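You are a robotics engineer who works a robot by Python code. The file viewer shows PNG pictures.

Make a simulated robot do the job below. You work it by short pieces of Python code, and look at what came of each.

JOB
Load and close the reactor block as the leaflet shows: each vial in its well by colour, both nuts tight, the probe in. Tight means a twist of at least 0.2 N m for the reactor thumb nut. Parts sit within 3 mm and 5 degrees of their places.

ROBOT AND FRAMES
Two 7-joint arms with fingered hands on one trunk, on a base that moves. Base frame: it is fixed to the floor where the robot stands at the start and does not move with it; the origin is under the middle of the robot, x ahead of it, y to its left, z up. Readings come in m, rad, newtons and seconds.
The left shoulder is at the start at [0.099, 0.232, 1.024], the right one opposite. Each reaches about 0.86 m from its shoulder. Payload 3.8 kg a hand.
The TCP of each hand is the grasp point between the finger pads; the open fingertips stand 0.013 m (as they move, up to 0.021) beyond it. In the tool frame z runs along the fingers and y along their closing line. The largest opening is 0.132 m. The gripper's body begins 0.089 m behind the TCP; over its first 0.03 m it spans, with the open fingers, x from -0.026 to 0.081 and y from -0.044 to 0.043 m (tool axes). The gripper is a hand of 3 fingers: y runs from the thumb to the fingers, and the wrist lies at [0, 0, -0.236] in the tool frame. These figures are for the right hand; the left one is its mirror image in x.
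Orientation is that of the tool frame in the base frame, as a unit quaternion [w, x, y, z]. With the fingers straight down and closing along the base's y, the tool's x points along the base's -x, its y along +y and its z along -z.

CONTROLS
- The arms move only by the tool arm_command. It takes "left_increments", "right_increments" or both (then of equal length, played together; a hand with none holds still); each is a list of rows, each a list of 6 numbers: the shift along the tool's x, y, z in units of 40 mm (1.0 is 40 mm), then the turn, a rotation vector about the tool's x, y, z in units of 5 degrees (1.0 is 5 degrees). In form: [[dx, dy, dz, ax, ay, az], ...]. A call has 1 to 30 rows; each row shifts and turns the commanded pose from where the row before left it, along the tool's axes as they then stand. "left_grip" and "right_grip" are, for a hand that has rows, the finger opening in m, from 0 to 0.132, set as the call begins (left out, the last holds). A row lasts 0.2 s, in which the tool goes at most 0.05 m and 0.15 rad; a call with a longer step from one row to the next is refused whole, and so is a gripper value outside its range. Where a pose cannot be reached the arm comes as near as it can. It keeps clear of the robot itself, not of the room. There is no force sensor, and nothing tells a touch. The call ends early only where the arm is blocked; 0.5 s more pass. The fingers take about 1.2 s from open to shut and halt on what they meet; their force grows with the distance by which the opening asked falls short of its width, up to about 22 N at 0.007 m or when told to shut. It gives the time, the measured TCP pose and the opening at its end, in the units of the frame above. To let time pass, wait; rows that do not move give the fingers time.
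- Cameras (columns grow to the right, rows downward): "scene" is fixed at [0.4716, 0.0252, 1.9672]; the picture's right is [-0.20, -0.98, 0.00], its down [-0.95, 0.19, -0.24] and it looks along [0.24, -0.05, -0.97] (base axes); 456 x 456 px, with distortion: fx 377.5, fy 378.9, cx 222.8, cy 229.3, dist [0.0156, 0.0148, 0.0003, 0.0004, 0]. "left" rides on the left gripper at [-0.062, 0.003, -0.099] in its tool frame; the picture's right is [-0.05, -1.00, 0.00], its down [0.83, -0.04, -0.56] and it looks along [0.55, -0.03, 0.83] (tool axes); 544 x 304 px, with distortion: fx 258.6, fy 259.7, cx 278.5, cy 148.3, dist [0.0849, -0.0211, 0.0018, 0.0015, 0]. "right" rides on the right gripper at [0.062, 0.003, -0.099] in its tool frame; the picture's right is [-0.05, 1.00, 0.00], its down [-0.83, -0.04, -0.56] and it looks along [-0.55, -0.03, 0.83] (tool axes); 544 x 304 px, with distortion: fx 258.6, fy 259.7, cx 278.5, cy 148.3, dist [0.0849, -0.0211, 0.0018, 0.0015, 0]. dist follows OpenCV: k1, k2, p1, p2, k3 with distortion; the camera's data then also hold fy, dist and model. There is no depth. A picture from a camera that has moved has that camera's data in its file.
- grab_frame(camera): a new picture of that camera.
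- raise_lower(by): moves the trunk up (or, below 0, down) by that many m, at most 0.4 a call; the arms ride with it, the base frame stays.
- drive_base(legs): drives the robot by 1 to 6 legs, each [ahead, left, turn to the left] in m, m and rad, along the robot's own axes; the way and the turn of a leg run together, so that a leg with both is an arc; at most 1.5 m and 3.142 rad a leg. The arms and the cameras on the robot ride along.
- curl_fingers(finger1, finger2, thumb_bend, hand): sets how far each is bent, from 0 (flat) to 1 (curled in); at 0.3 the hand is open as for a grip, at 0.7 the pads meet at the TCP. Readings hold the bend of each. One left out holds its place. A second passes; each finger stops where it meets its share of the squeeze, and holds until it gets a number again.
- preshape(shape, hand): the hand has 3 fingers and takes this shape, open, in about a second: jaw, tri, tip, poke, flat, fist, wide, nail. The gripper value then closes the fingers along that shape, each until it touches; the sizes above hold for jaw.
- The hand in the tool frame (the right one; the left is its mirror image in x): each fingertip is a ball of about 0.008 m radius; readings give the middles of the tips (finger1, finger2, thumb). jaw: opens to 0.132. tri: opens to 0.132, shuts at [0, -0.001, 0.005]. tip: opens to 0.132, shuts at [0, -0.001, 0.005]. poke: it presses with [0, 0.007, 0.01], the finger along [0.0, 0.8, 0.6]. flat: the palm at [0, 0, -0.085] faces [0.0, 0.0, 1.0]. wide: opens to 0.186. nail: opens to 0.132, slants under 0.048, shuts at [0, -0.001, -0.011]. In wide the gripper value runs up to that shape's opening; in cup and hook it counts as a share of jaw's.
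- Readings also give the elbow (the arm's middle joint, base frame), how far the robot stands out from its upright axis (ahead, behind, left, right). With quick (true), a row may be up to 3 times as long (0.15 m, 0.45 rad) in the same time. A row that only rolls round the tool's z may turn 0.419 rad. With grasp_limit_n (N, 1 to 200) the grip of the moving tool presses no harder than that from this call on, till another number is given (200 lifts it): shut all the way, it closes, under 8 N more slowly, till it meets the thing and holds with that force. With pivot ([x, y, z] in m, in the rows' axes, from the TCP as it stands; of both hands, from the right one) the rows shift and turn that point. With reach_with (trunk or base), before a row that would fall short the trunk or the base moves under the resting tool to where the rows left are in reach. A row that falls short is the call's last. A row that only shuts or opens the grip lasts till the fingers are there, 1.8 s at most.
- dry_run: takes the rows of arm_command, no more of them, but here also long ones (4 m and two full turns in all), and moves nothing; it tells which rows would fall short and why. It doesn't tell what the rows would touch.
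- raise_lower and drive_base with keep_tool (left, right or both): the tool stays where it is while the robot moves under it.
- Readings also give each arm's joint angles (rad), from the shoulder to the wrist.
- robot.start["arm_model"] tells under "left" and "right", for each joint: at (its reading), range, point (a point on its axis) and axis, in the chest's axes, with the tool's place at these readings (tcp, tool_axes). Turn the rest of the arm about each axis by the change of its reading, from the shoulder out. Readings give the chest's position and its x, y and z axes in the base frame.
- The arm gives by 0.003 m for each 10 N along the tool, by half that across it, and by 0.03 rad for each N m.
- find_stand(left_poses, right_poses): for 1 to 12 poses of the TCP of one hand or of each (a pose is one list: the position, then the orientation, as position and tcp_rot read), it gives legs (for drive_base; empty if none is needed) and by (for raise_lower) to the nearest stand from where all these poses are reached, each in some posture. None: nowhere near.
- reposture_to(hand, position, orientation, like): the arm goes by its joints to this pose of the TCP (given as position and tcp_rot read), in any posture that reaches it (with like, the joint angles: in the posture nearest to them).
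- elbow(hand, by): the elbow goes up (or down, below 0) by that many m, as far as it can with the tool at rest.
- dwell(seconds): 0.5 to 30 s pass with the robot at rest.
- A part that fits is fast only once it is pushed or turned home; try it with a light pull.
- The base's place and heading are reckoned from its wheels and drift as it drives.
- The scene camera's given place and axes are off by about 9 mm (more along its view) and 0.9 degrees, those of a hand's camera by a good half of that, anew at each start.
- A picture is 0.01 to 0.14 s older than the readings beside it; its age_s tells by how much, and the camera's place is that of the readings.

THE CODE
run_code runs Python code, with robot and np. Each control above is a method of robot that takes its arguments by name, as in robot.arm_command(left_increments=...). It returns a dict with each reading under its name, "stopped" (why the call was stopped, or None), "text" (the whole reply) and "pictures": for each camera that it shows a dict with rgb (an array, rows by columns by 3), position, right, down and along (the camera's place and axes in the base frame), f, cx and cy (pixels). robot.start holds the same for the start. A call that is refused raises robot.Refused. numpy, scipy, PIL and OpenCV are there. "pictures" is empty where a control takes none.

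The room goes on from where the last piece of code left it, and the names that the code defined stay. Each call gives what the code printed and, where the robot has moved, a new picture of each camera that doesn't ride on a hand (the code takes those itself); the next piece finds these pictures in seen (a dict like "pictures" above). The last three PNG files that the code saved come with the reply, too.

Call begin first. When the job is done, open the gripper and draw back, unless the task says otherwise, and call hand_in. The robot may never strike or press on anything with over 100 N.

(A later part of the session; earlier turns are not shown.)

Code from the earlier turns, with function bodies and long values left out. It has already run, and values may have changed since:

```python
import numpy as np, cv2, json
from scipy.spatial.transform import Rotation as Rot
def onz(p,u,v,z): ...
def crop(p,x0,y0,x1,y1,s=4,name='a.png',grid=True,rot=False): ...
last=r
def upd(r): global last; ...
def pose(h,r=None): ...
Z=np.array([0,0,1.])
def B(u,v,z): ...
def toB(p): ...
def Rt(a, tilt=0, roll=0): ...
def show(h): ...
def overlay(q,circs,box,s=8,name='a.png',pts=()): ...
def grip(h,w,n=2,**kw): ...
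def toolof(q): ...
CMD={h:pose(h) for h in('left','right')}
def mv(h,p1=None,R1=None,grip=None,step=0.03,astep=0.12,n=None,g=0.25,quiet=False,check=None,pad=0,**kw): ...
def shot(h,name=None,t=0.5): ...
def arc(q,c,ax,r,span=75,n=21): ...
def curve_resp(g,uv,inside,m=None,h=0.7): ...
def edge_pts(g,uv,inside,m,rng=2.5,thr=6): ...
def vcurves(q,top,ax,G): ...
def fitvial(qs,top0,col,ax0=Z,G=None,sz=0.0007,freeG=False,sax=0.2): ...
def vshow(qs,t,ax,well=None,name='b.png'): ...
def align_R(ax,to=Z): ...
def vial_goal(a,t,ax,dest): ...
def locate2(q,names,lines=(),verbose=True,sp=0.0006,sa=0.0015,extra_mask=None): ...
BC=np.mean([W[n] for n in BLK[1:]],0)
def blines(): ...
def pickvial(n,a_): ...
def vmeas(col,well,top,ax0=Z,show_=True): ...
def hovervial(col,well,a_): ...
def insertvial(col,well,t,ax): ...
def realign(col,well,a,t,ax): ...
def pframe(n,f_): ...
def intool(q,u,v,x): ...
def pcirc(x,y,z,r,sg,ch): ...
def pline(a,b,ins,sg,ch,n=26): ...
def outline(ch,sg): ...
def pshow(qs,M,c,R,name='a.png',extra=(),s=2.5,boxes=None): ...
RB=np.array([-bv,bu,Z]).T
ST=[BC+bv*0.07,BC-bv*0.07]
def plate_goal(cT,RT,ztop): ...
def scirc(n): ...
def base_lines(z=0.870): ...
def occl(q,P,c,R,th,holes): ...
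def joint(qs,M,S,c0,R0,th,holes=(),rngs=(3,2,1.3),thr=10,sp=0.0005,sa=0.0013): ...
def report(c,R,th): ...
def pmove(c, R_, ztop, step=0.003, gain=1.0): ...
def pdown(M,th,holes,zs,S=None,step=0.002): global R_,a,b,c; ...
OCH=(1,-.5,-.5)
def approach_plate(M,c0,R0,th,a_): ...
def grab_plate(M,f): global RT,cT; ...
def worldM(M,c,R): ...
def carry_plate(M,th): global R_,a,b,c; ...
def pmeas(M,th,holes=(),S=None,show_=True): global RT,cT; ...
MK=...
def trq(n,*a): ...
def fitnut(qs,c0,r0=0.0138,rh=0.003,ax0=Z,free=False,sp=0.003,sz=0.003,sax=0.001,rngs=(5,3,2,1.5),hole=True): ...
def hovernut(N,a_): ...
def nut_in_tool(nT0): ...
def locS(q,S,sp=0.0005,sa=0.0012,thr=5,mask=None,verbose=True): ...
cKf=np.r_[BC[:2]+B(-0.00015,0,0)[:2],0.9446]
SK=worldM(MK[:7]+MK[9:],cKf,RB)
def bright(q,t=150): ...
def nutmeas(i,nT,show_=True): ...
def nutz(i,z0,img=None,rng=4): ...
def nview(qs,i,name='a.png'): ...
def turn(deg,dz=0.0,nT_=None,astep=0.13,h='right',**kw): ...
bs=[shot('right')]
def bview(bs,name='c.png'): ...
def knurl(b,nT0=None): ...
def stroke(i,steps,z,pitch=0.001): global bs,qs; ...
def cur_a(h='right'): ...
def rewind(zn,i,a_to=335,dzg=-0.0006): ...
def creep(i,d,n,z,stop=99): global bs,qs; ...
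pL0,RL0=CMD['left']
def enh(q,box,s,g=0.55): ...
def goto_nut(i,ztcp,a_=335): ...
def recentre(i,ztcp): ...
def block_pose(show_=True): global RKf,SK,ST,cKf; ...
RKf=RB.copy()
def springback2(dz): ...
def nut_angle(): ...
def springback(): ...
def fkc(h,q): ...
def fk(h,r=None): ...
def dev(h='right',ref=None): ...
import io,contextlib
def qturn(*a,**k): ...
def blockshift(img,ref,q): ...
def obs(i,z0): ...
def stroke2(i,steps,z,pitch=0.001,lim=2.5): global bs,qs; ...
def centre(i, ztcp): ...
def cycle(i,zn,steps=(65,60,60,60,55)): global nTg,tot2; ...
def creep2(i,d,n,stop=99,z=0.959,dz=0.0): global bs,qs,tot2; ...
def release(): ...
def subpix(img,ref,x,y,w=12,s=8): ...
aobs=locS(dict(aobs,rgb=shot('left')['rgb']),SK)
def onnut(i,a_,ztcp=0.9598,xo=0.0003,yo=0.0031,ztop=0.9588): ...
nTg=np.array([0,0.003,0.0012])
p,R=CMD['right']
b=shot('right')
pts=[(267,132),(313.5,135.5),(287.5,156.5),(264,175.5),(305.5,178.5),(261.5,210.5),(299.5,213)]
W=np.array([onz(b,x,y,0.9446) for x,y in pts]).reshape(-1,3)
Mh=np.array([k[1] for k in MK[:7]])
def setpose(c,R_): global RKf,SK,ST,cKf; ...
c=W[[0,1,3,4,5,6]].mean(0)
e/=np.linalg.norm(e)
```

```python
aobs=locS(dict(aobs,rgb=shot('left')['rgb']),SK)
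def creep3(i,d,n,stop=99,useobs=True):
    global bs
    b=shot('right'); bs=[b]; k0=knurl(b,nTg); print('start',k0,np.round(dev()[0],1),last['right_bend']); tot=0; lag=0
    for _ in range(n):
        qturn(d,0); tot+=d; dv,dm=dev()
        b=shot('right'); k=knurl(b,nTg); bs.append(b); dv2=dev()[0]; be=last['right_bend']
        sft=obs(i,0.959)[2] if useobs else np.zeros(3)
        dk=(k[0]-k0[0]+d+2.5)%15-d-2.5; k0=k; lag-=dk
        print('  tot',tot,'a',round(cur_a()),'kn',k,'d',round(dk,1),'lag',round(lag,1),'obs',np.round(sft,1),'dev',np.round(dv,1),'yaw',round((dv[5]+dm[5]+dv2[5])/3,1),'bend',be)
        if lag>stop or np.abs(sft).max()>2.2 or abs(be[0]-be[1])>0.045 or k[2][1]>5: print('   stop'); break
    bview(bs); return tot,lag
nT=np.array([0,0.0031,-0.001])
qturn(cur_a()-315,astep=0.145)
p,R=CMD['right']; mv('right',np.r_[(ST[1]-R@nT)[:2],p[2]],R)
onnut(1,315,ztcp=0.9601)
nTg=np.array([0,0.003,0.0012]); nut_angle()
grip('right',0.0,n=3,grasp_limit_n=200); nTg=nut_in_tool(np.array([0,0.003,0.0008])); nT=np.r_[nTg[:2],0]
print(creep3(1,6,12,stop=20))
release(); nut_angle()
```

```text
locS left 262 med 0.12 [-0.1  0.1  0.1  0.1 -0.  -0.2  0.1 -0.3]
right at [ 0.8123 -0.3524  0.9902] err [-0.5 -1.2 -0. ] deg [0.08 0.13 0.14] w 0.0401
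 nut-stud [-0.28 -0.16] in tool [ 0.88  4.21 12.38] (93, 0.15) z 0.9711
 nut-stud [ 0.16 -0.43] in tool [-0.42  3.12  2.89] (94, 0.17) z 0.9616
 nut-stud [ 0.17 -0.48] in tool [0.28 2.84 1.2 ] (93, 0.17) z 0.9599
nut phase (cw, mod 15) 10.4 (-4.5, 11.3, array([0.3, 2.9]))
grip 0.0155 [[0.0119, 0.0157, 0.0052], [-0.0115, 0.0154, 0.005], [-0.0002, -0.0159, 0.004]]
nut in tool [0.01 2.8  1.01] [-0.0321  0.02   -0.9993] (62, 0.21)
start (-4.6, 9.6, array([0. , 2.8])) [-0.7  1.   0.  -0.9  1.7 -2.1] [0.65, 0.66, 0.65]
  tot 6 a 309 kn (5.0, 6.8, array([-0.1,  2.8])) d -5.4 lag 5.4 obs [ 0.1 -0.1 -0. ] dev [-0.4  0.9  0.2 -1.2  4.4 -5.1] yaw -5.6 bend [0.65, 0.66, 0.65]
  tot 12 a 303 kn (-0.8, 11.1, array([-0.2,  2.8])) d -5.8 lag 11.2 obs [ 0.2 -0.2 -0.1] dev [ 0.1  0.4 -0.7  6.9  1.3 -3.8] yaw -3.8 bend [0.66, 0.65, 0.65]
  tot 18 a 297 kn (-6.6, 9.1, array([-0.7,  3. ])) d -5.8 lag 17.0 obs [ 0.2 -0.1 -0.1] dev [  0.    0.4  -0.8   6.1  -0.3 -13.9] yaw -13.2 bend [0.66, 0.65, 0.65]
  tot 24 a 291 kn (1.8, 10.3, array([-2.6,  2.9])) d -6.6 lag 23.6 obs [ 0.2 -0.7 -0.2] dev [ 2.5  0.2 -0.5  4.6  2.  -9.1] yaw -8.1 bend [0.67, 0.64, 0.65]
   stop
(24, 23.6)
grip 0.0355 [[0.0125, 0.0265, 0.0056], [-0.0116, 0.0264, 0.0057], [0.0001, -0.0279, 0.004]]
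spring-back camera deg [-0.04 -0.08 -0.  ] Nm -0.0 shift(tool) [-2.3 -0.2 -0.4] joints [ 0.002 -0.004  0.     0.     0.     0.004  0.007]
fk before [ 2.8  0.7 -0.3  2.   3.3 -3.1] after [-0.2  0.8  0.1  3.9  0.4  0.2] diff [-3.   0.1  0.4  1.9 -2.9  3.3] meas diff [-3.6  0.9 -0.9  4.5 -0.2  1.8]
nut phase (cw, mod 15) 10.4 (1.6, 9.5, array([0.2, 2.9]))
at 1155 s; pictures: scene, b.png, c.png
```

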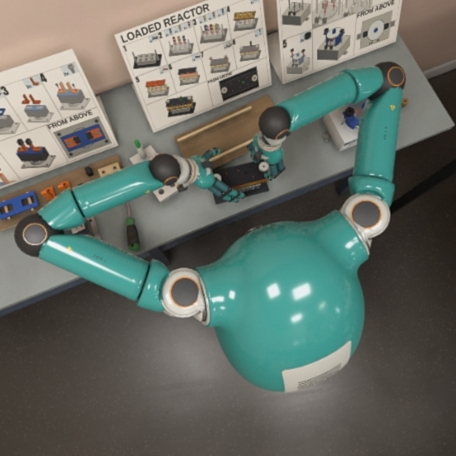

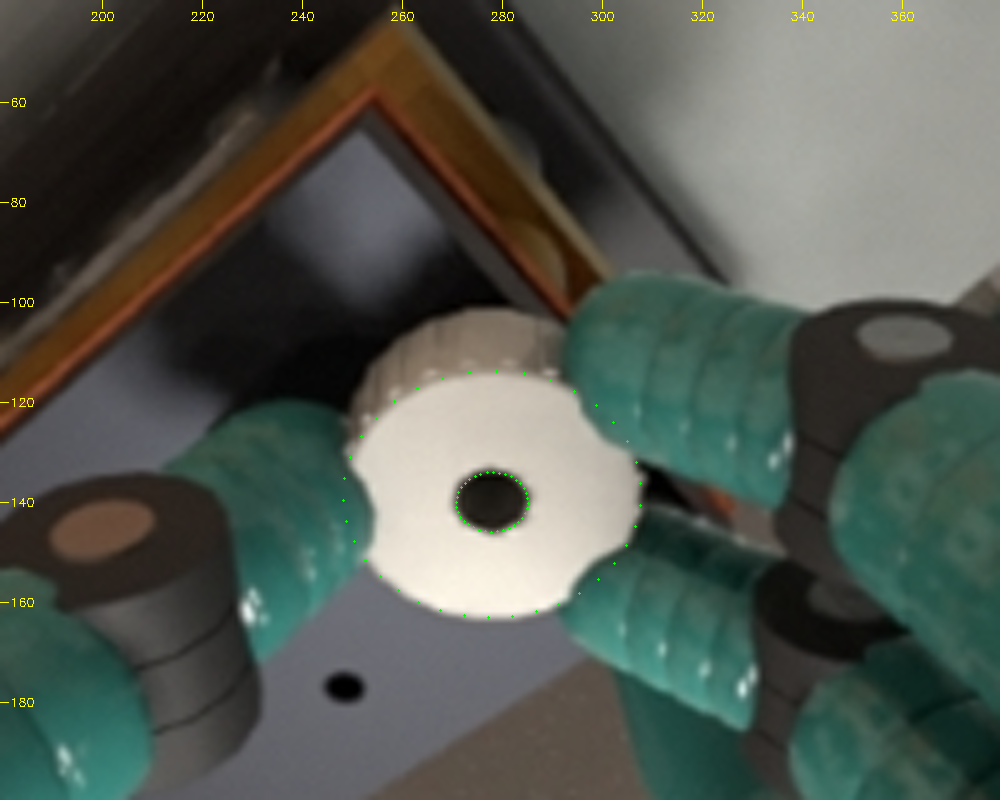

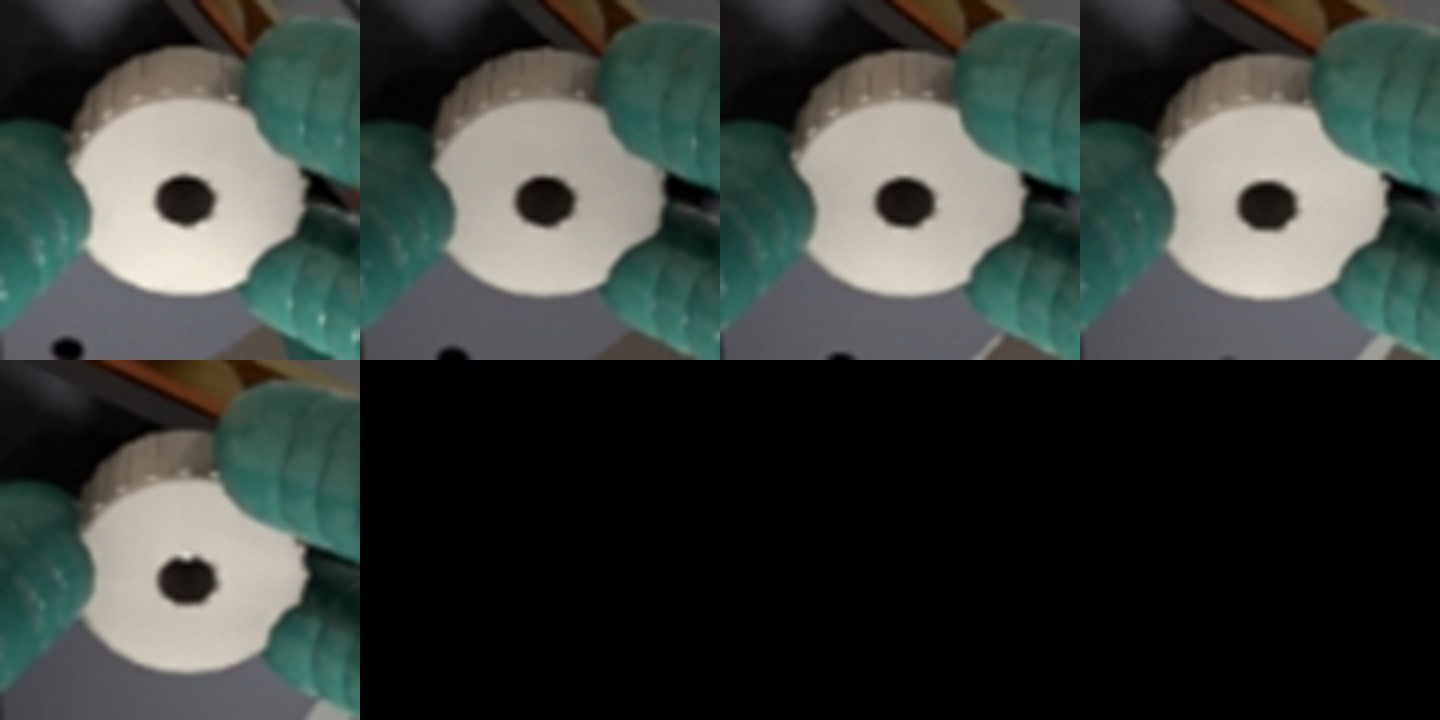

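```python
def prooftest(i,a_,steps=(8,4,3,2),useobs=True):
    global nT,nTg
    nT=np.array([0,0.0031,-0.001])
    p,R=CMD['right']; mv('right',p+Z*0.004,R,grip=0.036,quiet=True); qturn(cur_a()-a_,astep=0.145)
    onnut(i,a_,ztcp=0.9601,xo=0.0005)
    nTg=np.array([0,0.003,0.0012]); nut_angle()
    grip('right',0.0,n=3,grasp_limit_n=200); nTg=nut_in_tool(np.array([0,0.003,0.0008])); nT=np.r_[nTg[:2],0]
    print('start',knurl(shot('right'),nTg),np.round(dev()[0],1))
    for d in steps:
        qturn(d); dv,dm=dev(); b=shot('right'); k=knurl(b,nTg); dv2=dev()[0]
        print('  ',d,k,np.round(dv,1),'yaw',round((dv[5]+dm[5]+dv2[5])/3,1),last['right_bend'])
        if k[2][0]<-0.9: break
    release(); nut_angle()
prooftest(1,295)
```

```text
nut-stud [ 0.29 -0.44] in tool [ 0.55  3.54 13.68] (95, 0.13) z 0.9724
 nut-stud [ 0.3  -0.41] in tool [0.74 3.84 0.89] (93, 0.15) z 0.9596
 nut-stud [ 0.23 -0.33] in tool [0.94 2.38 1.39] (93, 0.14) z 0.9601
nut phase (cw, mod 15) 10.3 (5.5, 8.6, array([1.1, 2.4]))
grip 0.0168 [[0.0114, 0.0165, 0.0053], [-0.0122, 0.0145, 0.0051], [0.0005, -0.0172, 0.003]]
nut in tool [1.26 2.44 1.07] [-0.038   0.0129 -0.9992] (61, 0.14)
start (5.3, 8.7, array([1.3, 2.4])) [-0.8  1.2  0.6 -1.8  0.4 -2.6]
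   8 (-1.9, 10.4, array([1. , 2.7])) [-0.6  0.7 -0.  -0.5  4.  -0.5] yaw -0.7 [0.65, 0.66, 0.65]
   4 (-6.0, 9.7, array([0.8, 2.7])) [-0.2  0.7  0.4 -4.3  4.9 -2.9] yaw -2.8 [0.65, 0.66, 0.65]
   3 (5.9, 8.9, array([0.1, 2.4])) [ 1.2  0.6 -1.1 -2.5  6.8  3.9] yaw 4.2 [0.66, 0.66, 0.65]
   2 (4.1, 10.2, array([-0.2,  2.3])) [ 0.9  0.7  1.4 -2.3  5.7 -2. ] yaw -1.4 [0.66, 0.66, 0.65]
grip 0.0359 [[0.0123, 0.0263, 0.0056], [-0.0117, 0.027, 0.0066], [0.0002, -0.0275, 0.0035]]
spring-back camera deg [ 0.04 -0.03  0.22] Nm 0.13 shift(tool) [-1.  -0.5 -0.3] joints [ 0.002 -0.003  0.    -0.002  0.     0.     0.005]
fk before [ 0.4  0.3 -0.6 -2.2  5.1 -1.2] after [-0.7 -0.1 -1.1 -1.2  4.6  2.3] diff [-1.1 -0.4 -0.6  1.  -0.5  3.4] meas diff [-0.1 -0.1 -1.3 -0.5  2.8  2.8]
nut phase (cw, mod 15) 10.4 (3.4, 14.0, array([1. , 2.8]))
at 1174 s; pictures: scene, b.png
```

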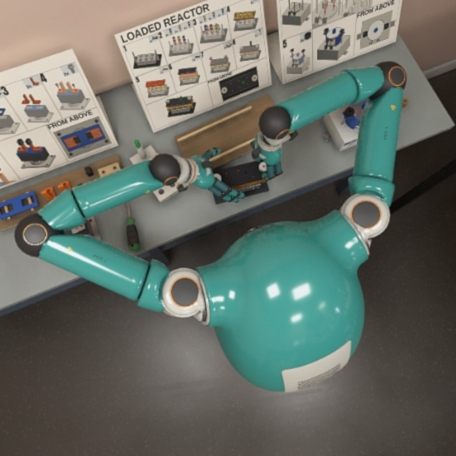

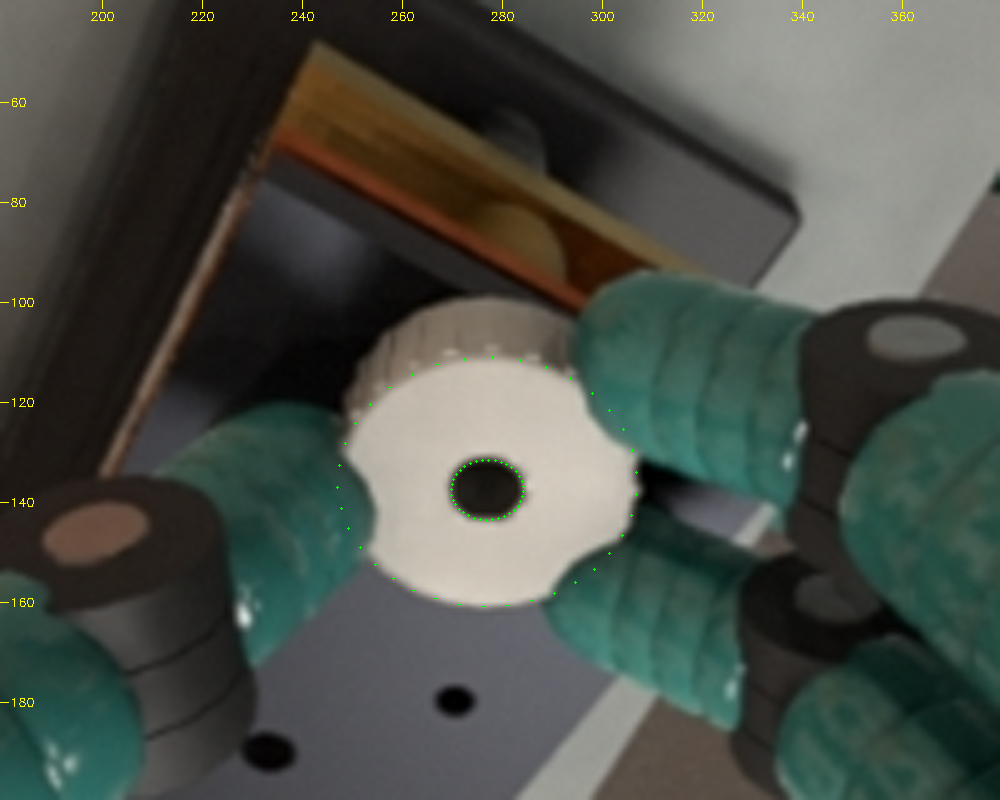

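```python
def slowturn(deg,n=30,shift=(0,0,0),h='right'):
    nn=np.array(nT)*[1,1,0]; p,R=CMD[h]; axp=p+R@nn; rows=[]
    w=np.linspace(1,0.04,n)**2; w/=w.sum()
    for k in range(n):
        R2=R@Rot.from_rotvec([0,0,np.radians(deg)*w[k]]).as_matrix(); axp=axp+R@np.array(shift)*w[k]; p2=axp-R2@nn
        rows.append([float(x) for x in np.r_[R.T@(p2-p)/0.04,0,0,deg*w[k]/5]]); p,R=p2,R2
    r=upd(robot.arm_command(**{h+'_increments':rows})); CMD[h]=(p,R)
    if r.get('stopped'): CMD[h]=pose(h); raise RuntimeError(r['text'])
def avgdev(n=3):
    ds=[]
    for k in range(n): upd(robot.dwell(seconds=0.5)); ds.append(dev())
    return np.mean([d[0] for d in ds],0)
print('control, open hand'); print(np.round(avgdev(),1))
for k in range(3):
    slowturn(6); d0=dev()[0]; d1=avgdev()
    with contextlib.redirect_stdout(io.StringIO()): grip('right',0.040 if k%2==0 else 0.036,n=2)
    d2=avgdev(); print(np.round(d0,1),np.round(d1,1),np.round(d2,1))
```

```text
control, open hand
[-0.7 -0.1 -1.1 -1.2  4.6  2.3]
[ 0.2  1.4  0.1 -0.3  6.6 -0.6] [ 0.2  1.4  0.1 -0.3  6.6 -0.6] [ 0.2  1.4  0.1 -0.3  6.6 -0.6]
[ 0.1  1.   0.1 -1.   5.8  8.6] [ 0.1  1.   0.1 -1.   5.8  8.6] [ 0.1  1.   0.1 -1.   5.8  8.6]
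[-0.3  1.2 -0.  -0.8  5.2  2.7] [-0.3  1.2 -0.  -0.8  5.2  2.7] [-0.3  1.2 -0.  -0.8  5.2  2.7]
at 1204 s; pictures: scene
```

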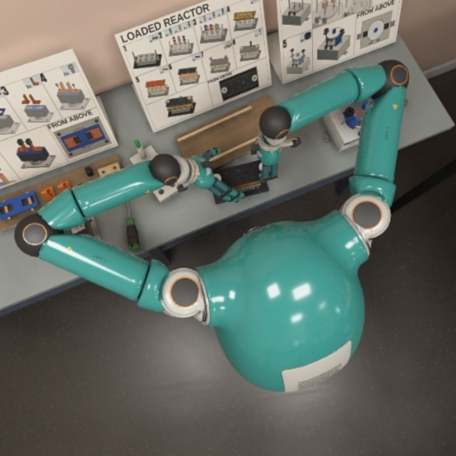

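```python
def camdev(b=None):
    b=b or shot('right'); q=locS(b,SK,sp=0.002,sa=0.008,verbose=False); q=locS(q,SK,sp=0.002,sa=0.008,verbose=False); p,R=toolof(q); pc,Rc=CMD['right']
    return np.r_[Rc.T@(p-pc)*1e3,Rot.from_matrix(Rc.T@R).as_rotvec()*1e3]
qturn(cur_a()-292)
for k in range(9):
    if k%2: slowturn(3,n=10)
    else: qturn(3)
    c1=camdev(); c2=camdev(); print(round(cur_a()),'cam',np.round(c1,1),round(c2[5],1),'fk',np.round(dev()[0],1),round(dev()[1][5],1))
```

```text
289 cam [-0.8  0.1  0.  -3.   4.4 -0.5] -0.6 fk [-1.4  1.7 -0.1 -2.7  4.2 -0.3] 2.5
286 cam [-0.8  0.2 -0.1 -4.1  4.8  2.9] 2.9 fk [-0.9  1.8  0.2 -2.7  5.7  3.4] 6.7
283 cam [-0.6 -0.1  0.1  4.   9.4  1.2] 0.8 fk [-0.7  1.4  0.6  3.2  9.6  2.5] 2.1
280 cam [-0.8  0.1  0.1  5.2 10.9 -2.3] -2.4 fk [-1.1  1.8  0.3  3.4  9.5 -1.5] -2.5
277 cam [-0.9  0.1  0.1  4.6 10.1 -2.4] -2.8 fk [-0.8  1.8  0.3  4.4 11.1 -1.8] -1.7
274 cam [-1.   0.3  0.1  0.6  9.2  0.3] 0.5 fk [-1.6  1.8  0.3  1.4  8.1  0.5] 1.6
271 cam [-1.1  0.4  0.2  0.5  8.5  0.5] 0.4 fk [-1.1  2.2  0.5 -0.3  9.   1.3] 2.1
268 cam [-1.2  0.1  0.2  1.3  8.2  3.9] 3.9 fk [-1.   1.6  0.6  0.   8.7  7. ] 5.0
265 cam [-1.2  0.5  0.3  0.4  8.3  1.8] 2.1 fk [-0.7  0.7 -1.3 -0.6  8.7  4. ] 3.7
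at 1226 s; pictures: scene
```

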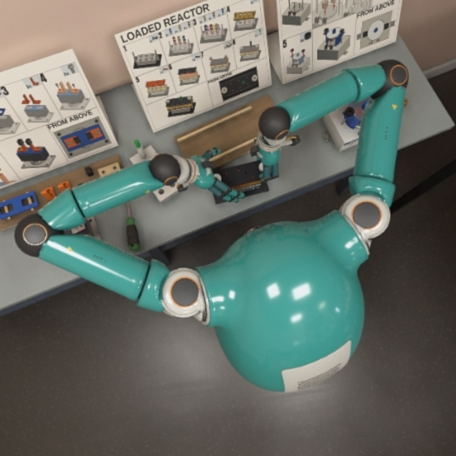

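```python
def Q(f,*a,**k):
    with contextlib.redirect_stdout(io.StringIO()): return f(*a,**k)
def phase(b):
    q=locS(b,SK,sp=0.002,sa=0.008,verbose=False); q=locS(q,SK,sp=0.002,sa=0.008,verbose=False); k=knurl(b,np.array([0,0.003,0.0012])); xb=toB(toolof(q)[1][:,0]); e=toB(RKf[:,0])
    return round((k[0]-np.degrees(np.arctan2(xb[1],xb[0]))+np.degrees(np.arctan2(e[1],e[0])))%15,1),k[2]
def trial(turns,shift=(0,0,0),w=0.0,slow=False):
    Q(grip,'right',w,n=3,grasp_limit_n=200)
    for d in turns:
        if slow: slowturn(d,n=8,shift=np.array(shift)*d/sum(turns))
        else:
            slowturn1(d,np.array(shift)*d/sum(turns))
    b0=shot('right'); c0=camdev(b0); be=last['right_bend']; k0=knurl(b0,np.array([0,0.003,0.0012]))
    Q(grip,'right',0.036,n=2); b1=shot('right'); c1=camdev(b1); d=c1-c0
    print('a',round(cur_a()),turns,'nut in tool',k0[2],be,'spring',np.round(d,1),'Nm',round(d[5]/30,2),'phase',phase(b1))
    return d
def slowturn1(deg,shift=(0,0,0),h='right'):
    n=max(1,int(np.ceil(abs(deg)/6))); nn=np.array(nT)*[1,1,0]; p,R=CMD[h]; axp=p+R@nn; rows=[]
    for k in range(n):
        R2=R@Rot.from_rotvec([0,0,np.radians(deg)/n]).as_matrix(); axp=axp+R@np.array(shift)/n; p2=axp-R2@nn
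        rows.append([float(x) for x in np.r_[R.T@(p2-p)/0.04,0,0,deg/n/5]]); p,R=p2,R2
    r=upd(robot.arm_command(**{h+'_increments':rows})); CMD[h]=(p,R)
    if r.get('stopped'): CMD[h]=pose(h); raise RuntimeError(r['text'])
nT=np.array([0,0.0031,0])
p,R=CMD['right']; mv('right',p+Z*0.004,R,grip=0.036,quiet=True); qturn(cur_a()-305,astep=0.145)
onnut(1,305,ztcp=0.9601,xo=0.0002,yo=0.0033)
print(phase(shot('right')))
for t in([3],[6],[6],[6],[10],[10],[10],[15]):
    trial(t)
```

```text
nut-stud [ 0.19 -0.42] in tool [ 1.5   3.68 12.99] (95, 0.14) z 0.9717
 nut-stud [ 0.17 -0.42] in tool [-0.15  3.32  1.74] (94, 0.16) z 0.9605
(np.float64(2.7), array([0.2, 3.3]))
a 302 [3] nut in tool [-0.1  3.1] [0.65, 0.65, 0.65] spring [-0.1  0.  -0.4  3.8  4.2  4.6] Nm 0.15 phase (np.float64(2.6), array([0.1, 3.2]))
a 296 [6] nut in tool [-0.3  3.2] [0.65, 0.65, 0.65] spring [ 0.1 -0.  -0.3  2.  -0.2  7.8] Nm 0.26 phase (np.float64(2.8), array([-0.2,  3.3]))
a 290 [6] nut in tool [-0.6  3.5] [0.65, 0.65, 0.65] spring [-0.2  0.3 -0.2  1.  -0.6  2.9] Nm 0.1 phase (np.float64(2.8), array([-0.2,  3.2]))
a 284 [6] nut in tool [-0.5  3.5] [0.65, 0.65, 0.65] spring [-0.   0.1 -0.8 -1.1 -0.4  1.2] Nm 0.04 phase (np.float64(3.2), array([0.2, 3.4]))
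a 274 [10] nut in tool [0.2 3. ] [0.66, 0.65, 0.65] spring [-0.2  0.1  0.2  1.2  0.6  5.5] Nm 0.18 phase (np.float64(3.0), array([0.4, 2.9]))
a 264 [10] nut in tool [-0.2  3.2] [0.66, 0.65, 0.65] spring [-0.4 -0.1  0.3  1.4 -1.6 10.3] Nm 0.34 phase (np.float64(3.1), array([0. , 3.3]))
a 254 [10] nut in tool [-0.2  3.3] [0.65, 0.65, 0.65] spring [ 0.   0.1 -0.1  0.8  0.   5.5] Nm 0.18 phase (np.float64(3.5), array([-0.1,  3.2]))
a 239 [15] nut in tool [-1.1  2.8] [0.66, 0.65, 0.65] spring [-0.1  0.1 -0.3  1.9  0.5  5.1] Nm 0.17 phase (np.float64(3.6), array([-0.8,  2.7]))
at 1272 s; pictures: scene
```

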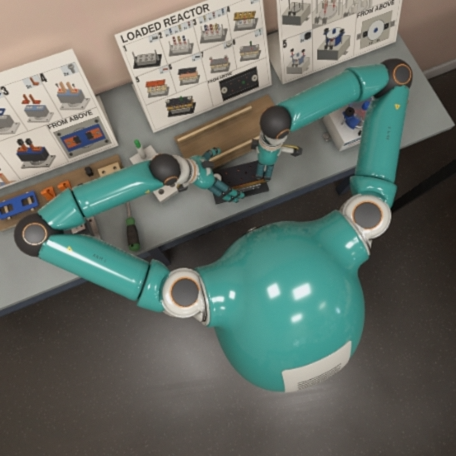

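```python
def trial(turns,shift=(0,0,0),w=0.0,pre=None,wait=0):
    Q(grip,'right',w,n=3,grasp_limit_n=200)
    if wait: upd(robot.dwell(seconds=wait))
    p0,R0=CMD['right']
    if pre is not None: slowturn1(0.0,np.array(pre))
    for d in turns:
        slowturn1(d,np.array(shift)*d/sum(turns))
        b0=shot('right'); c0=camdev(b0); be=last['right_bend']; k0=knurl(b0,np.array([0,0.003,0.0012]))
        print('    ',d,'a',round(cur_a()),'cam',np.round(c0,1),'phase',phase(b0),be)
        if abs(be[0]-be[1])>0.045 or k0[2][1]>5: print('     stop'); break
    p,R=CMD['right']
    Q(grip,'right',0.038,n=2); b1=shot('right'); c1=camdev(b1); d=c1-c0
    print('spring',np.round(d,1),'Nm',round(d[5]/30,2),'phase',phase(b1),'obs',np.round(obs(1,0.959)[2],1))
    return d
p,R=CMD['right']; mv('right',p+Z*0.004,R,grip=0.036,quiet=True); qturn(cur_a()-280,astep=0.145)
onnut(1,280,ztcp=0.9601,xo=0.0002,yo=0.0033)
print(phase(shot('right')))
trial([5,5,5,5,5,5],shift=(-0.001,0,0),pre=(-0.0012,0,0),wait=2)
```

```text
nut-stud [ 0.36 -0.38] in tool [ 0.06  3.25 12.67] (94, 0.16) z 0.9714
 nut-stud [ 0.37 -0.28] in tool [0.3  3.15 1.83] (94, 0.14) z 0.9605
(np.float64(2.9), array([0.6, 3.3]))
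     5 a 275 cam [ 1.3 -0.6  0.7  2.4 -1.  -2.6] phase (np.float64(2.9), array([0.3, 3.5])) [0.65, 0.65, 0.66]
     5 a 270 cam [ 1.4 -0.7  0.8  0.9  0.6 -6.5] phase (np.float64(3.3), array([0.3, 3.4])) [0.65, 0.65, 0.66]
     5 a 265 cam [  1.9  -0.9   0.7   1.6  -0.8 -14.7] phase (np.float64(3.2), array([-0.1,  3.4])) [0.65, 0.65, 0.66]
     5 a 260 cam [  2.1  -1.2   1.    1.8   2.4 -18.8] phase (np.float64(3.4), array([-0.4,  3.5])) [0.66, 0.65, 0.66]
     5 a 255 cam [ 3.8 -1.5  0.9  4.5 -0.1 -6.5] phase (np.float64(3.5), array([-1.8,  3.5])) [0.66, 0.64, 0.66]
     5 a 250 cam [ 4.6 -1.4  1.   2.4  4.6 -5.8] phase (np.float64(3.7), array([-2.7,  3.1])) [0.67, 0.64, 0.66]
spring [-4.2  1.2 -0.4  2.4 -6.5  8. ] Nm 0.27 phase (np.float64(3.4), array([1.8, 2. ])) obs [-0.2 -0.1 -0. ]
at 1290 s; pictures: scene
```

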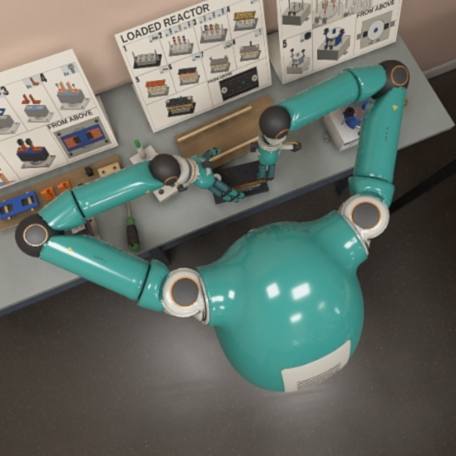

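```python
p,R=CMD['right']; mv('right',np.r_[(ST[1]-R@nT)[:2],p[2]],R,grip=0.038); p,R=CMD['right']; mv('right',p+Z*0.04,R,step=0.01)
mv('left',pL0,RL0,step=0.02)
qturn(cur_a()-100,astep=0.145)
p,R=CMD['right']; mv('right',np.r_[(ST[0]-R@nT)[:2],0.992],R)
aobs=locS(shot('left'),SK)
block_pose(True)
```

```text
right at [ 0.8132 -0.3547  0.9592] err [-0.3 -0.1 -1.3] deg [ 0.03 -0.14 -0.29] w 0.0379
right at [ 0.813  -0.3551  1.0001] err [-0.4 -0.6 -0.1] deg [ 0.08 -0.21 -0.22] w 0.0379
left at [ 0.8218 -0.1037  0.9738] err [-0.5  1.3 -0.9] deg [-0.15  0.09 -0.09] w 0.1315
right at [ 0.8262 -0.2163  0.9918] err [-0.2 -1.1 -0.2] deg [ 0.16 -0.13 -0.11] w 0.0379
locS left 239 med 0.25 [ 1.5 -0.1  0.  -3.1  0.2 -0.  -0.3 -0.4]
joint2 [(0, 0, 67), (0, 1, 168), (1, 0, 52), (1, 1, 224)] med 0.14 [ 0.1  0.   0.  -0.   0.   0.  -0.6 -0.  -0.   0.1 -0.1 -0.2 -0.4 -0.4  0.2 -0.2]
lid shift mm [-3.04 -8.79] z 0.9446 yaw -7.64
at 1301 s; pictures: scene, a.png
```

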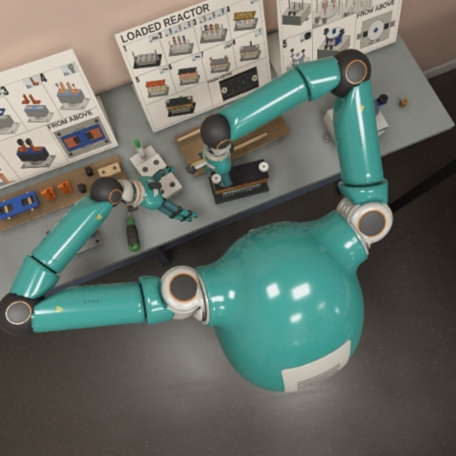

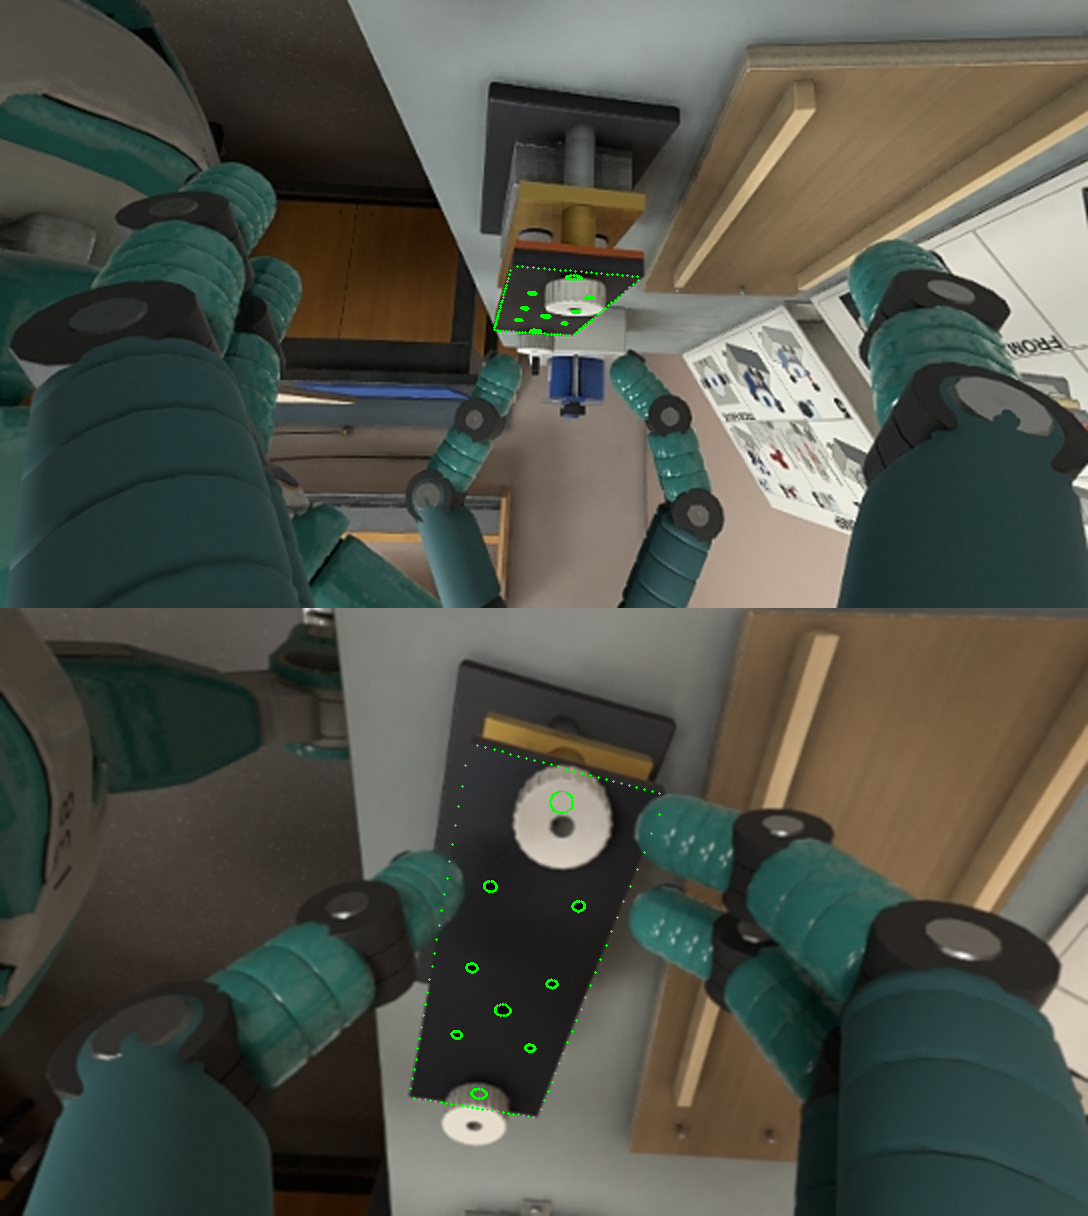

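```python
def trial(i,turns,shift=(0,0,0),w=0.0,pre=None,wait=0,xmin=-1.2):
    Q(grip,'right',w,n=3,grasp_limit_n=200)
    if wait: upd(robot.dwell(seconds=wait))
    if pre is not None: slowturn1(0.0,np.array(pre))
    for d in turns:
        slowturn1(d,np.array(shift)*d/sum(turns))
        b0=shot('right'); c0=camdev(b0); be=last['right_bend']; k0=knurl(b0,np.array([0,0.003,0.0012]))
        print('    ',d,'a',round(cur_a()),'cam',np.round(c0,1),'fk yaw',round(dev()[0][5],1),'phase',phase(b0),be)
        if abs(be[0]-be[1])>0.035 or k0[2][1]>5 or k0[2][0]<xmin: print('     stop'); break
    Q(grip,'right',0.038,n=2); b1=shot('right'); c1=camdev(b1); d=c1-c0
    print('spring',np.round(d,1),'Nm',round(d[5]/30,2),'after',np.round(c1,1),'phase',phase(b1),'obs',np.round(obs(i,0.959)[2],1))
    return d
aobs=locS(dict(aobs,rgb=shot('left')['rgb']),SK)
onnut(0,100,ztcp=0.9601,xo=0.0002,yo=0.0033)
print(phase(shot('right')))
trial(0,[5,5,5,4],shift=(-0.0007,0,0),pre=(-0.0012,0,0),wait=2)
```

```text
locS left 235 med 0.23 [ 0.1 -0.1  0.  -0.4 -0.2  0.1 -0.3 -0.4]
 nut-stud [ 0.54 -0.98] in tool [-0.31  3.98 13.08] (92, 0.15) z 0.9719
 nut-stud [ 0.48 -1.08] in tool [0.04 3.53 1.85] (93, 0.13) z 0.9607
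 nut-stud [ 0.53 -1.12] in tool [0.05 3.48 1.03] (93, 0.13) z 0.9599
(np.float64(13.2), array([-0. ,  3.5]))
     5 a 95 cam [ 1.1 -0.2  0.2  0.2  3.9 -5.3] fk yaw -2.8 phase (np.float64(13.1), array([0.2, 3.4])) [0.65, 0.65, 0.65]
     5 a 90 cam [ 1.4 -0.3  0.2 -1.6  6.2 -7.4] fk yaw -5.0 phase (np.float64(13.1), array([0.1, 3.4])) [0.65, 0.65, 0.65]
     5 a 85 cam [ 1.9 -0.3  0.  -2.2  9.7 -6.9] fk yaw -6.6 phase (np.float64(13.3), array([-0.3,  3.2])) [0.65, 0.65, 0.65]
     4 a 81 cam [ 2.1 -0.5  0.1  0.2  9.9 -9.6] fk yaw -8.8 phase (np.float64(13.7), array([-0.4,  3.2])) [0.65, 0.65, 0.65]
spring [-2.4  0.5  0.1 -1.1 -4.2  7.6] Nm 0.25 after [-0.3 -0.   0.2 -0.9  5.7 -2. ] phase (np.float64(13.3), array([2.1, 2.7])) obs [-0.3 -0.   0. ]
at 1317 s; pictures: scene
```

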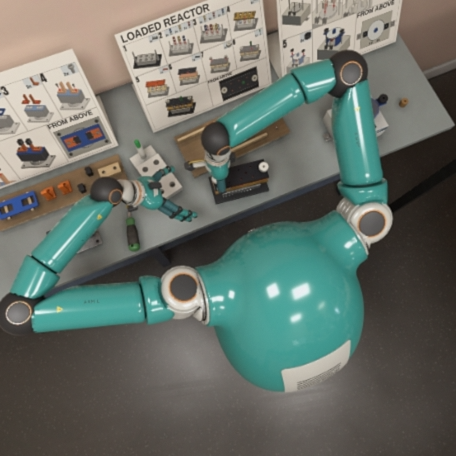

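```python
for rep in range(2):
    p,R=CMD['right']; mv('right',p+Z*0.004+R@np.array([0.0019,0,0]),R,grip=0.038,quiet=True); qturn(cur_a()-100,astep=0.145)
    Q(onnut,0,100,ztcp=0.9603,xo=0.0004,yo=0.0033)
    print(phase(shot('right')),np.round(camdev(),1))
    trial(0,[5,5,4,3,3,3,3],shift=(-0.0008,0.0004,0),pre=(-0.0010,0.0010,0),wait=2)
```

```text
(np.float64(13.6), array([0.2, 3.6])) [-0.1 -0.1 -0.  -3.3 -0.9 -1.2]
     5 a 95 cam [ 1.2 -0.6  0.3 -1.6  2.3 -9.9] fk yaw -7.0 phase (np.float64(13.3), array([-0.1,  2.9])) [0.65, 0.65, 0.65]
     5 a 90 cam [ 1.5 -0.4  0.2  2.4  0.1 -8.2] fk yaw -6.1 phase (np.float64(13.3), array([-0.5,  2.5])) [0.66, 0.65, 0.65]
     4 a 86 cam [  2.   -0.4   0.2   2.6   3.1 -12.1] fk yaw -12.5 phase (np.float64(13.5), array([-0.8,  2.3])) [0.66, 0.66, 0.65]
     3 a 83 cam [ 1.8 -0.5  0.5  0.1 -1.2 -5.9] fk yaw -4.0 phase (np.float64(13.3), array([-0.9,  2.3])) [0.66, 0.66, 0.65]
     3 a 80 cam [  2.1  -0.7   0.4  -1.5   2.6 -12.9] fk yaw -9.5 phase (np.float64(13.3), array([-1.1,  2.3])) [0.66, 0.66, 0.65]
     3 a 77 cam [ 2.3 -0.8  0.3  2.3  0.3 -9.8] fk yaw -8.5 phase (np.float64(13.9), array([-1.2,  2.4])) [0.66, 0.65, 0.65]
     3 a 74 cam [  2.5  -1.    0.3   2.9   4.8 -18.7] fk yaw -17.7 phase (np.float64(14.2), array([-1.4,  2.4])) [0.67, 0.65, 0.65]
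     stop
spring [-2.2  1.2 -0.1  1.4 -3.6 15.4] Nm 0.51 after [ 0.3  0.2  0.2  4.3  1.1 -3.3] phase (np.float64(13.7), array([1. , 1.3])) obs [-0.2 -0.1  0. ]
(np.float64(13.6), array([0.9, 3.3])) [-0.1 -0.   0.  -0.5 -0.1 -0.7]
     5 a 95 cam [ 0.3 -0.1  0.5 -0.3  1.8 -6.7] fk yaw -2.3 phase (np.float64(12.9), array([1.2, 2.1])) [0.65, 0.67, 0.65]
     5 a 90 cam [ 0.7 -0.3  0.4  2.5  4.1 -0.8] fk yaw 4.0 phase (np.float64(13.6), array([1. , 2.1])) [0.65, 0.66, 0.65]
     4 a 86 cam [ 1.3 -0.2  0.6  2.4  1.4 -2.1] fk yaw 1.0 phase (np.float64(13.6), array([0.3, 1.8])) [0.66, 0.66, 0.65]
     3 a 83 cam [ 1.4 -0.4  0.6 -1.5  4.5 -7. ] fk yaw -3.8 phase (np.float64(13.7), array([0. , 1.8])) [0.66, 0.66, 0.65]
     3 a 80 cam [ 2.  -0.4  0.5  1.6  0.9 -3.7] fk yaw -1.5 phase (np.float64(13.9), array([-0.5,  1.6])) [0.66, 0.66, 0.65]
     3 a 77 cam [  1.8  -0.6   0.4   1.6   2.8 -11.4] fk yaw -10.8 phase (np.float64(14.0), array([-0.3,  1.7])) [0.66, 0.66, 0.65]
     3 a 74 cam [  2.2  -0.6   0.4   2.8   4.8 -10.6] fk yaw -8.9 phase (np.float64(14.6), array([-0.7,  1.6])) [0.67, 0.66, 0.65]
spring [-2.   0.8 -0.9 -0.1 -2.   8.4] Nm 0.28 after [ 0.3  0.2 -0.5  2.7  2.8 -2.1] phase (np.float64(13.9), array([1.9, 0.9])) obs [-0.2 -0.   0. ]
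at 1356 s; pictures: scene
```

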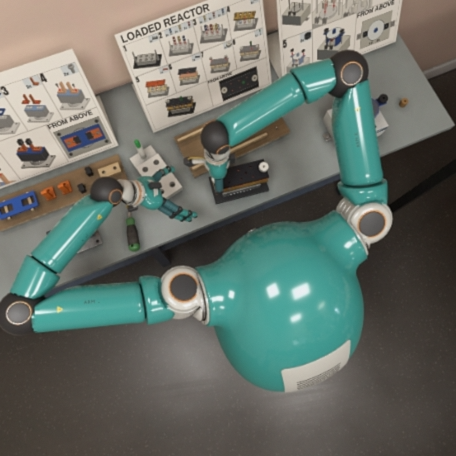

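```python
p,R=CMD['right']; mv('right',p+Z*0.004+R@np.array([0.0018,-0.001,0]),R,grip=0.04,quiet=True); p,R=CMD['right']; mv('right',p+Z*0.045,R,step=0.01)
print(OCH, [ (np.round(k[0].min(0),4),np.round(k[0].max(0),4)) for k in MK[9:]])
qturn(cur_a()-172,astep=0.145)
mv('right',B(0.78,-0.31,1.02),Rt(172,-15))
b=shot('right'); b=locS(b,SK); pshow([b],MK,cKf,RKf,'b.png',s=2); show('right')
```

```text
right at [ 0.8292 -0.2154  1.0093] err [ 1.1 -0.3 -0.5] deg [ 0.14 -0.02  0.02] w 0.0395
(1, -0.5, -0.5) [(array([-0.0736, -0.029 ,  0.    ]), array([ 0.0736, -0.029 ,  0.    ])), (array([ 0.08  , -0.0267,  0.    ]), array([0.08  , 0.0267, 0.    ])), (array([-0.0736,  0.029 ,  0.    ]), array([0.0736, 0.029 , 0.    ])), (array([-0.08  , -0.0267,  0.    ]), array([-0.08  ,  0.0267,  0.    ]))]
right at [ 0.7785 -0.3101  1.0195] err [-1.5 -0.1 -0.5] deg [0.11 0.27 0.13] w 0.0395
locS right 203 med 0.12 [ 0.   0.5 -0.1 -0.2  0.2 -0.7  0.1 -0.2]
right uvz [ 0.7788 -0.31    1.0194] x [-0.9573  0.1342 -0.2559] z [ 0.2531 -0.0381 -0.9667] w 0.0395 j [2.513, 0.976, -1.227, 2.367, 1.995, -1.587, 0.524]
at 1362 s; pictures: scene, b.png
```

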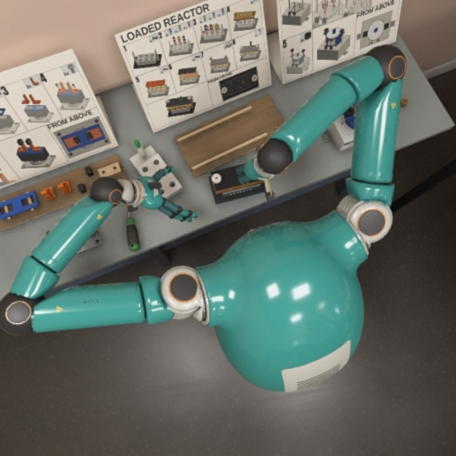

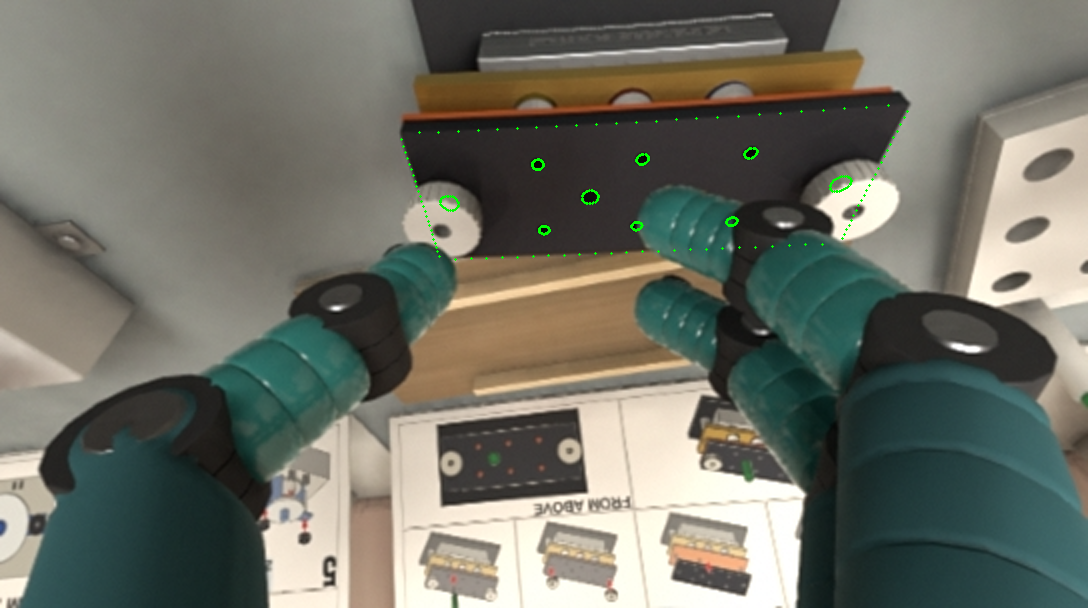

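```python
mv('right',B(0.775,-0.30,1.02),Rt(172,3))
b=shot('right'); b=locS(b,SK); crop(b,180,0,460,190,4,'b.png')
```

```text
right at [ 0.774  -0.2989  1.0198] err [-1.   1.1 -0.2] deg [ 0.09  0.08 -0.02] w 0.0395
locS right 175 med 0.08 [-0.3  0.8  0.2 -0.4 -0.2 -0.4  0.1 -0.1]
at 1364 s; pictures: scene, b.png
```

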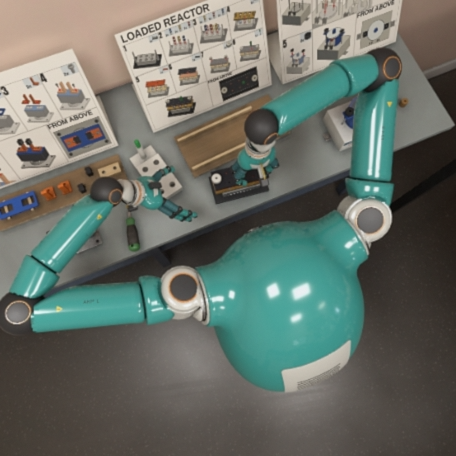

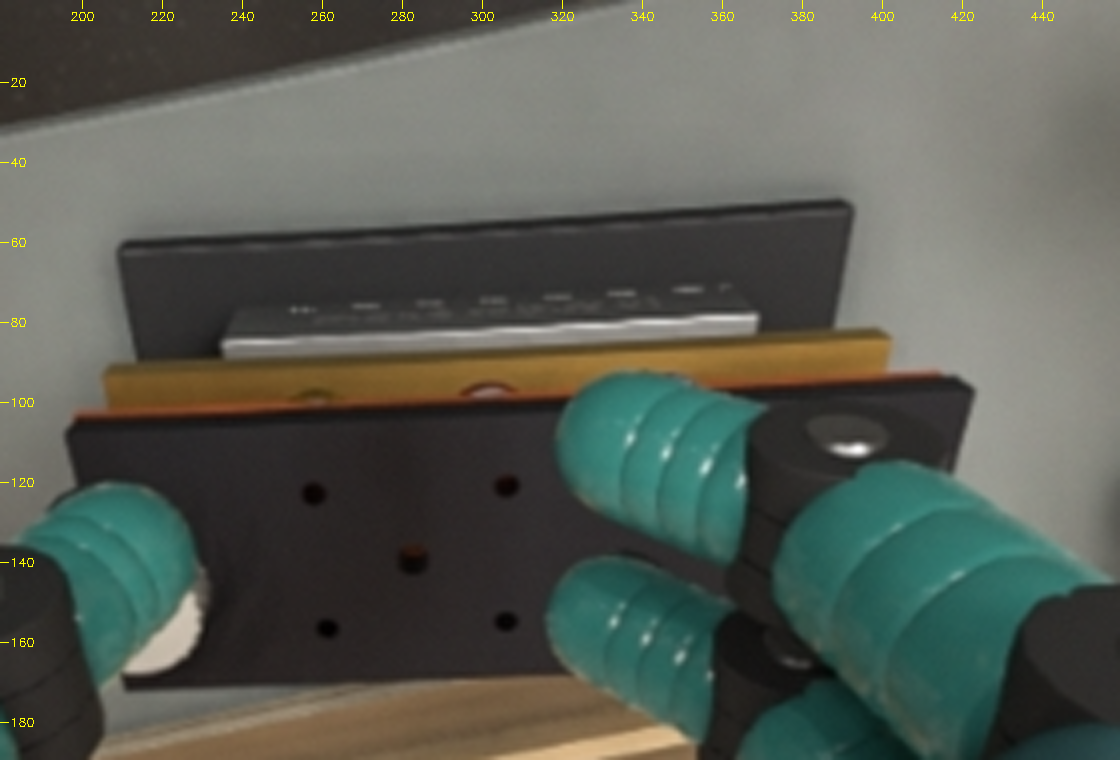

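```python
for nm,x,y,z in [('base R',209,62.5,.870),('base L',393,51.5,.870),('Al R',235,84.5,.8963),('Al L',369,78,.8963),('bench',200,29,.86),('bench',320,4,.86),('brass R',205.5,95,.9125)]:
    P=onz(b,x,y,z); print(nm,np.round(RKf.T@(P-cKf)*1e3,1),toB(P))
print(toB(RKf[:,0]),toB(RKf[:,1]),toB(RB[:,0]),toB(BC))
```

```text
base R [ 84.8 -43.2 -74.6] [ 0.7656 -0.3624  0.87  ]
base L [-83.4 -43.5 -74.6] [ 0.7881 -0.1957  0.87  ]
Al R [ 58.5 -29.8 -48.3] [ 0.7824 -0.3381  0.8963]
Al L [-57.2 -29.3 -48.3] [ 0.7987 -0.2236  0.8963]
bench [ 89.8 -70.1 -84.6] [ 0.7383 -0.3637  0.86  ]
bench [-18.  -84.1 -84.6] [ 0.7391 -0.2549  0.86  ]
brass R [ 81.  -27.2 -32.1] [ 0.782  -0.3608  0.9125]
[-0.136  -0.9907  0.    ] [ 0.9907 -0.136   0.    ] [-0.003 -1.     0.   ] [ 0.823  -0.2754  0.8963]
at 1364 s; pictures: none, as the robot has not moved
```

```python
def ballpose(Pb,a_,tilt=-7):
    # TCP pose that puts the middle of the fingertip at -x on Pb
    R=Rt(a_,tilt); return Pb-R@np.array([-0.012,0.0085,0.005]),R
def blk(x,y,z): return np.r_[(cKf+RKf@[x,y,0])[:2],z]
def ang(v): v=toB(v); return float(np.degrees(np.arctan2(v[1],v[0]))%360)
aX=ang(RKf[:,0])
p,R=ballpose(blk(0.085+0.008+0.008,0,0.8725),aX)
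mv('right',np.r_[p[:2],1.02],R,grip=0.0,grasp_limit_n=200)
mv('right',p+Z*0.10+RKf[:,0]*0.012,R)
mv('right',p+Z*0.03+RKf[:,0]*0.006,R,step=0.015)
b=shot('right'); print(last['right_fingertips'])
cs=[(blk(0.085,y,0.870),0.0005) for y in np.linspace(-.043,.043,9)]
overlay(b,cs,(100,0,460,250),3,'b.png')
```

```text
right at [ 0.8121 -0.3965  1.0208] err [-0.8  1.3  0.8] deg [0.06 0.04 0.1 ] w 0.0002
right at [ 0.8094 -0.4116  0.9754] err [-1.9 -1.8 -0.6] deg [ 0.06  0.06 -0.14] w 0.0002
right at [ 0.8136 -0.4042  0.9066] err [ 1.5 -0.4  0.6] deg [-0.1   0.08 -0.14] w 0.0002
[[0.0123, 0.0021, 0.0042], [-0.0119, 0.0011, 0.004], [-0.0001, -0.002, 0.0017]]
at 1370 s; pictures: scene, b.png
```

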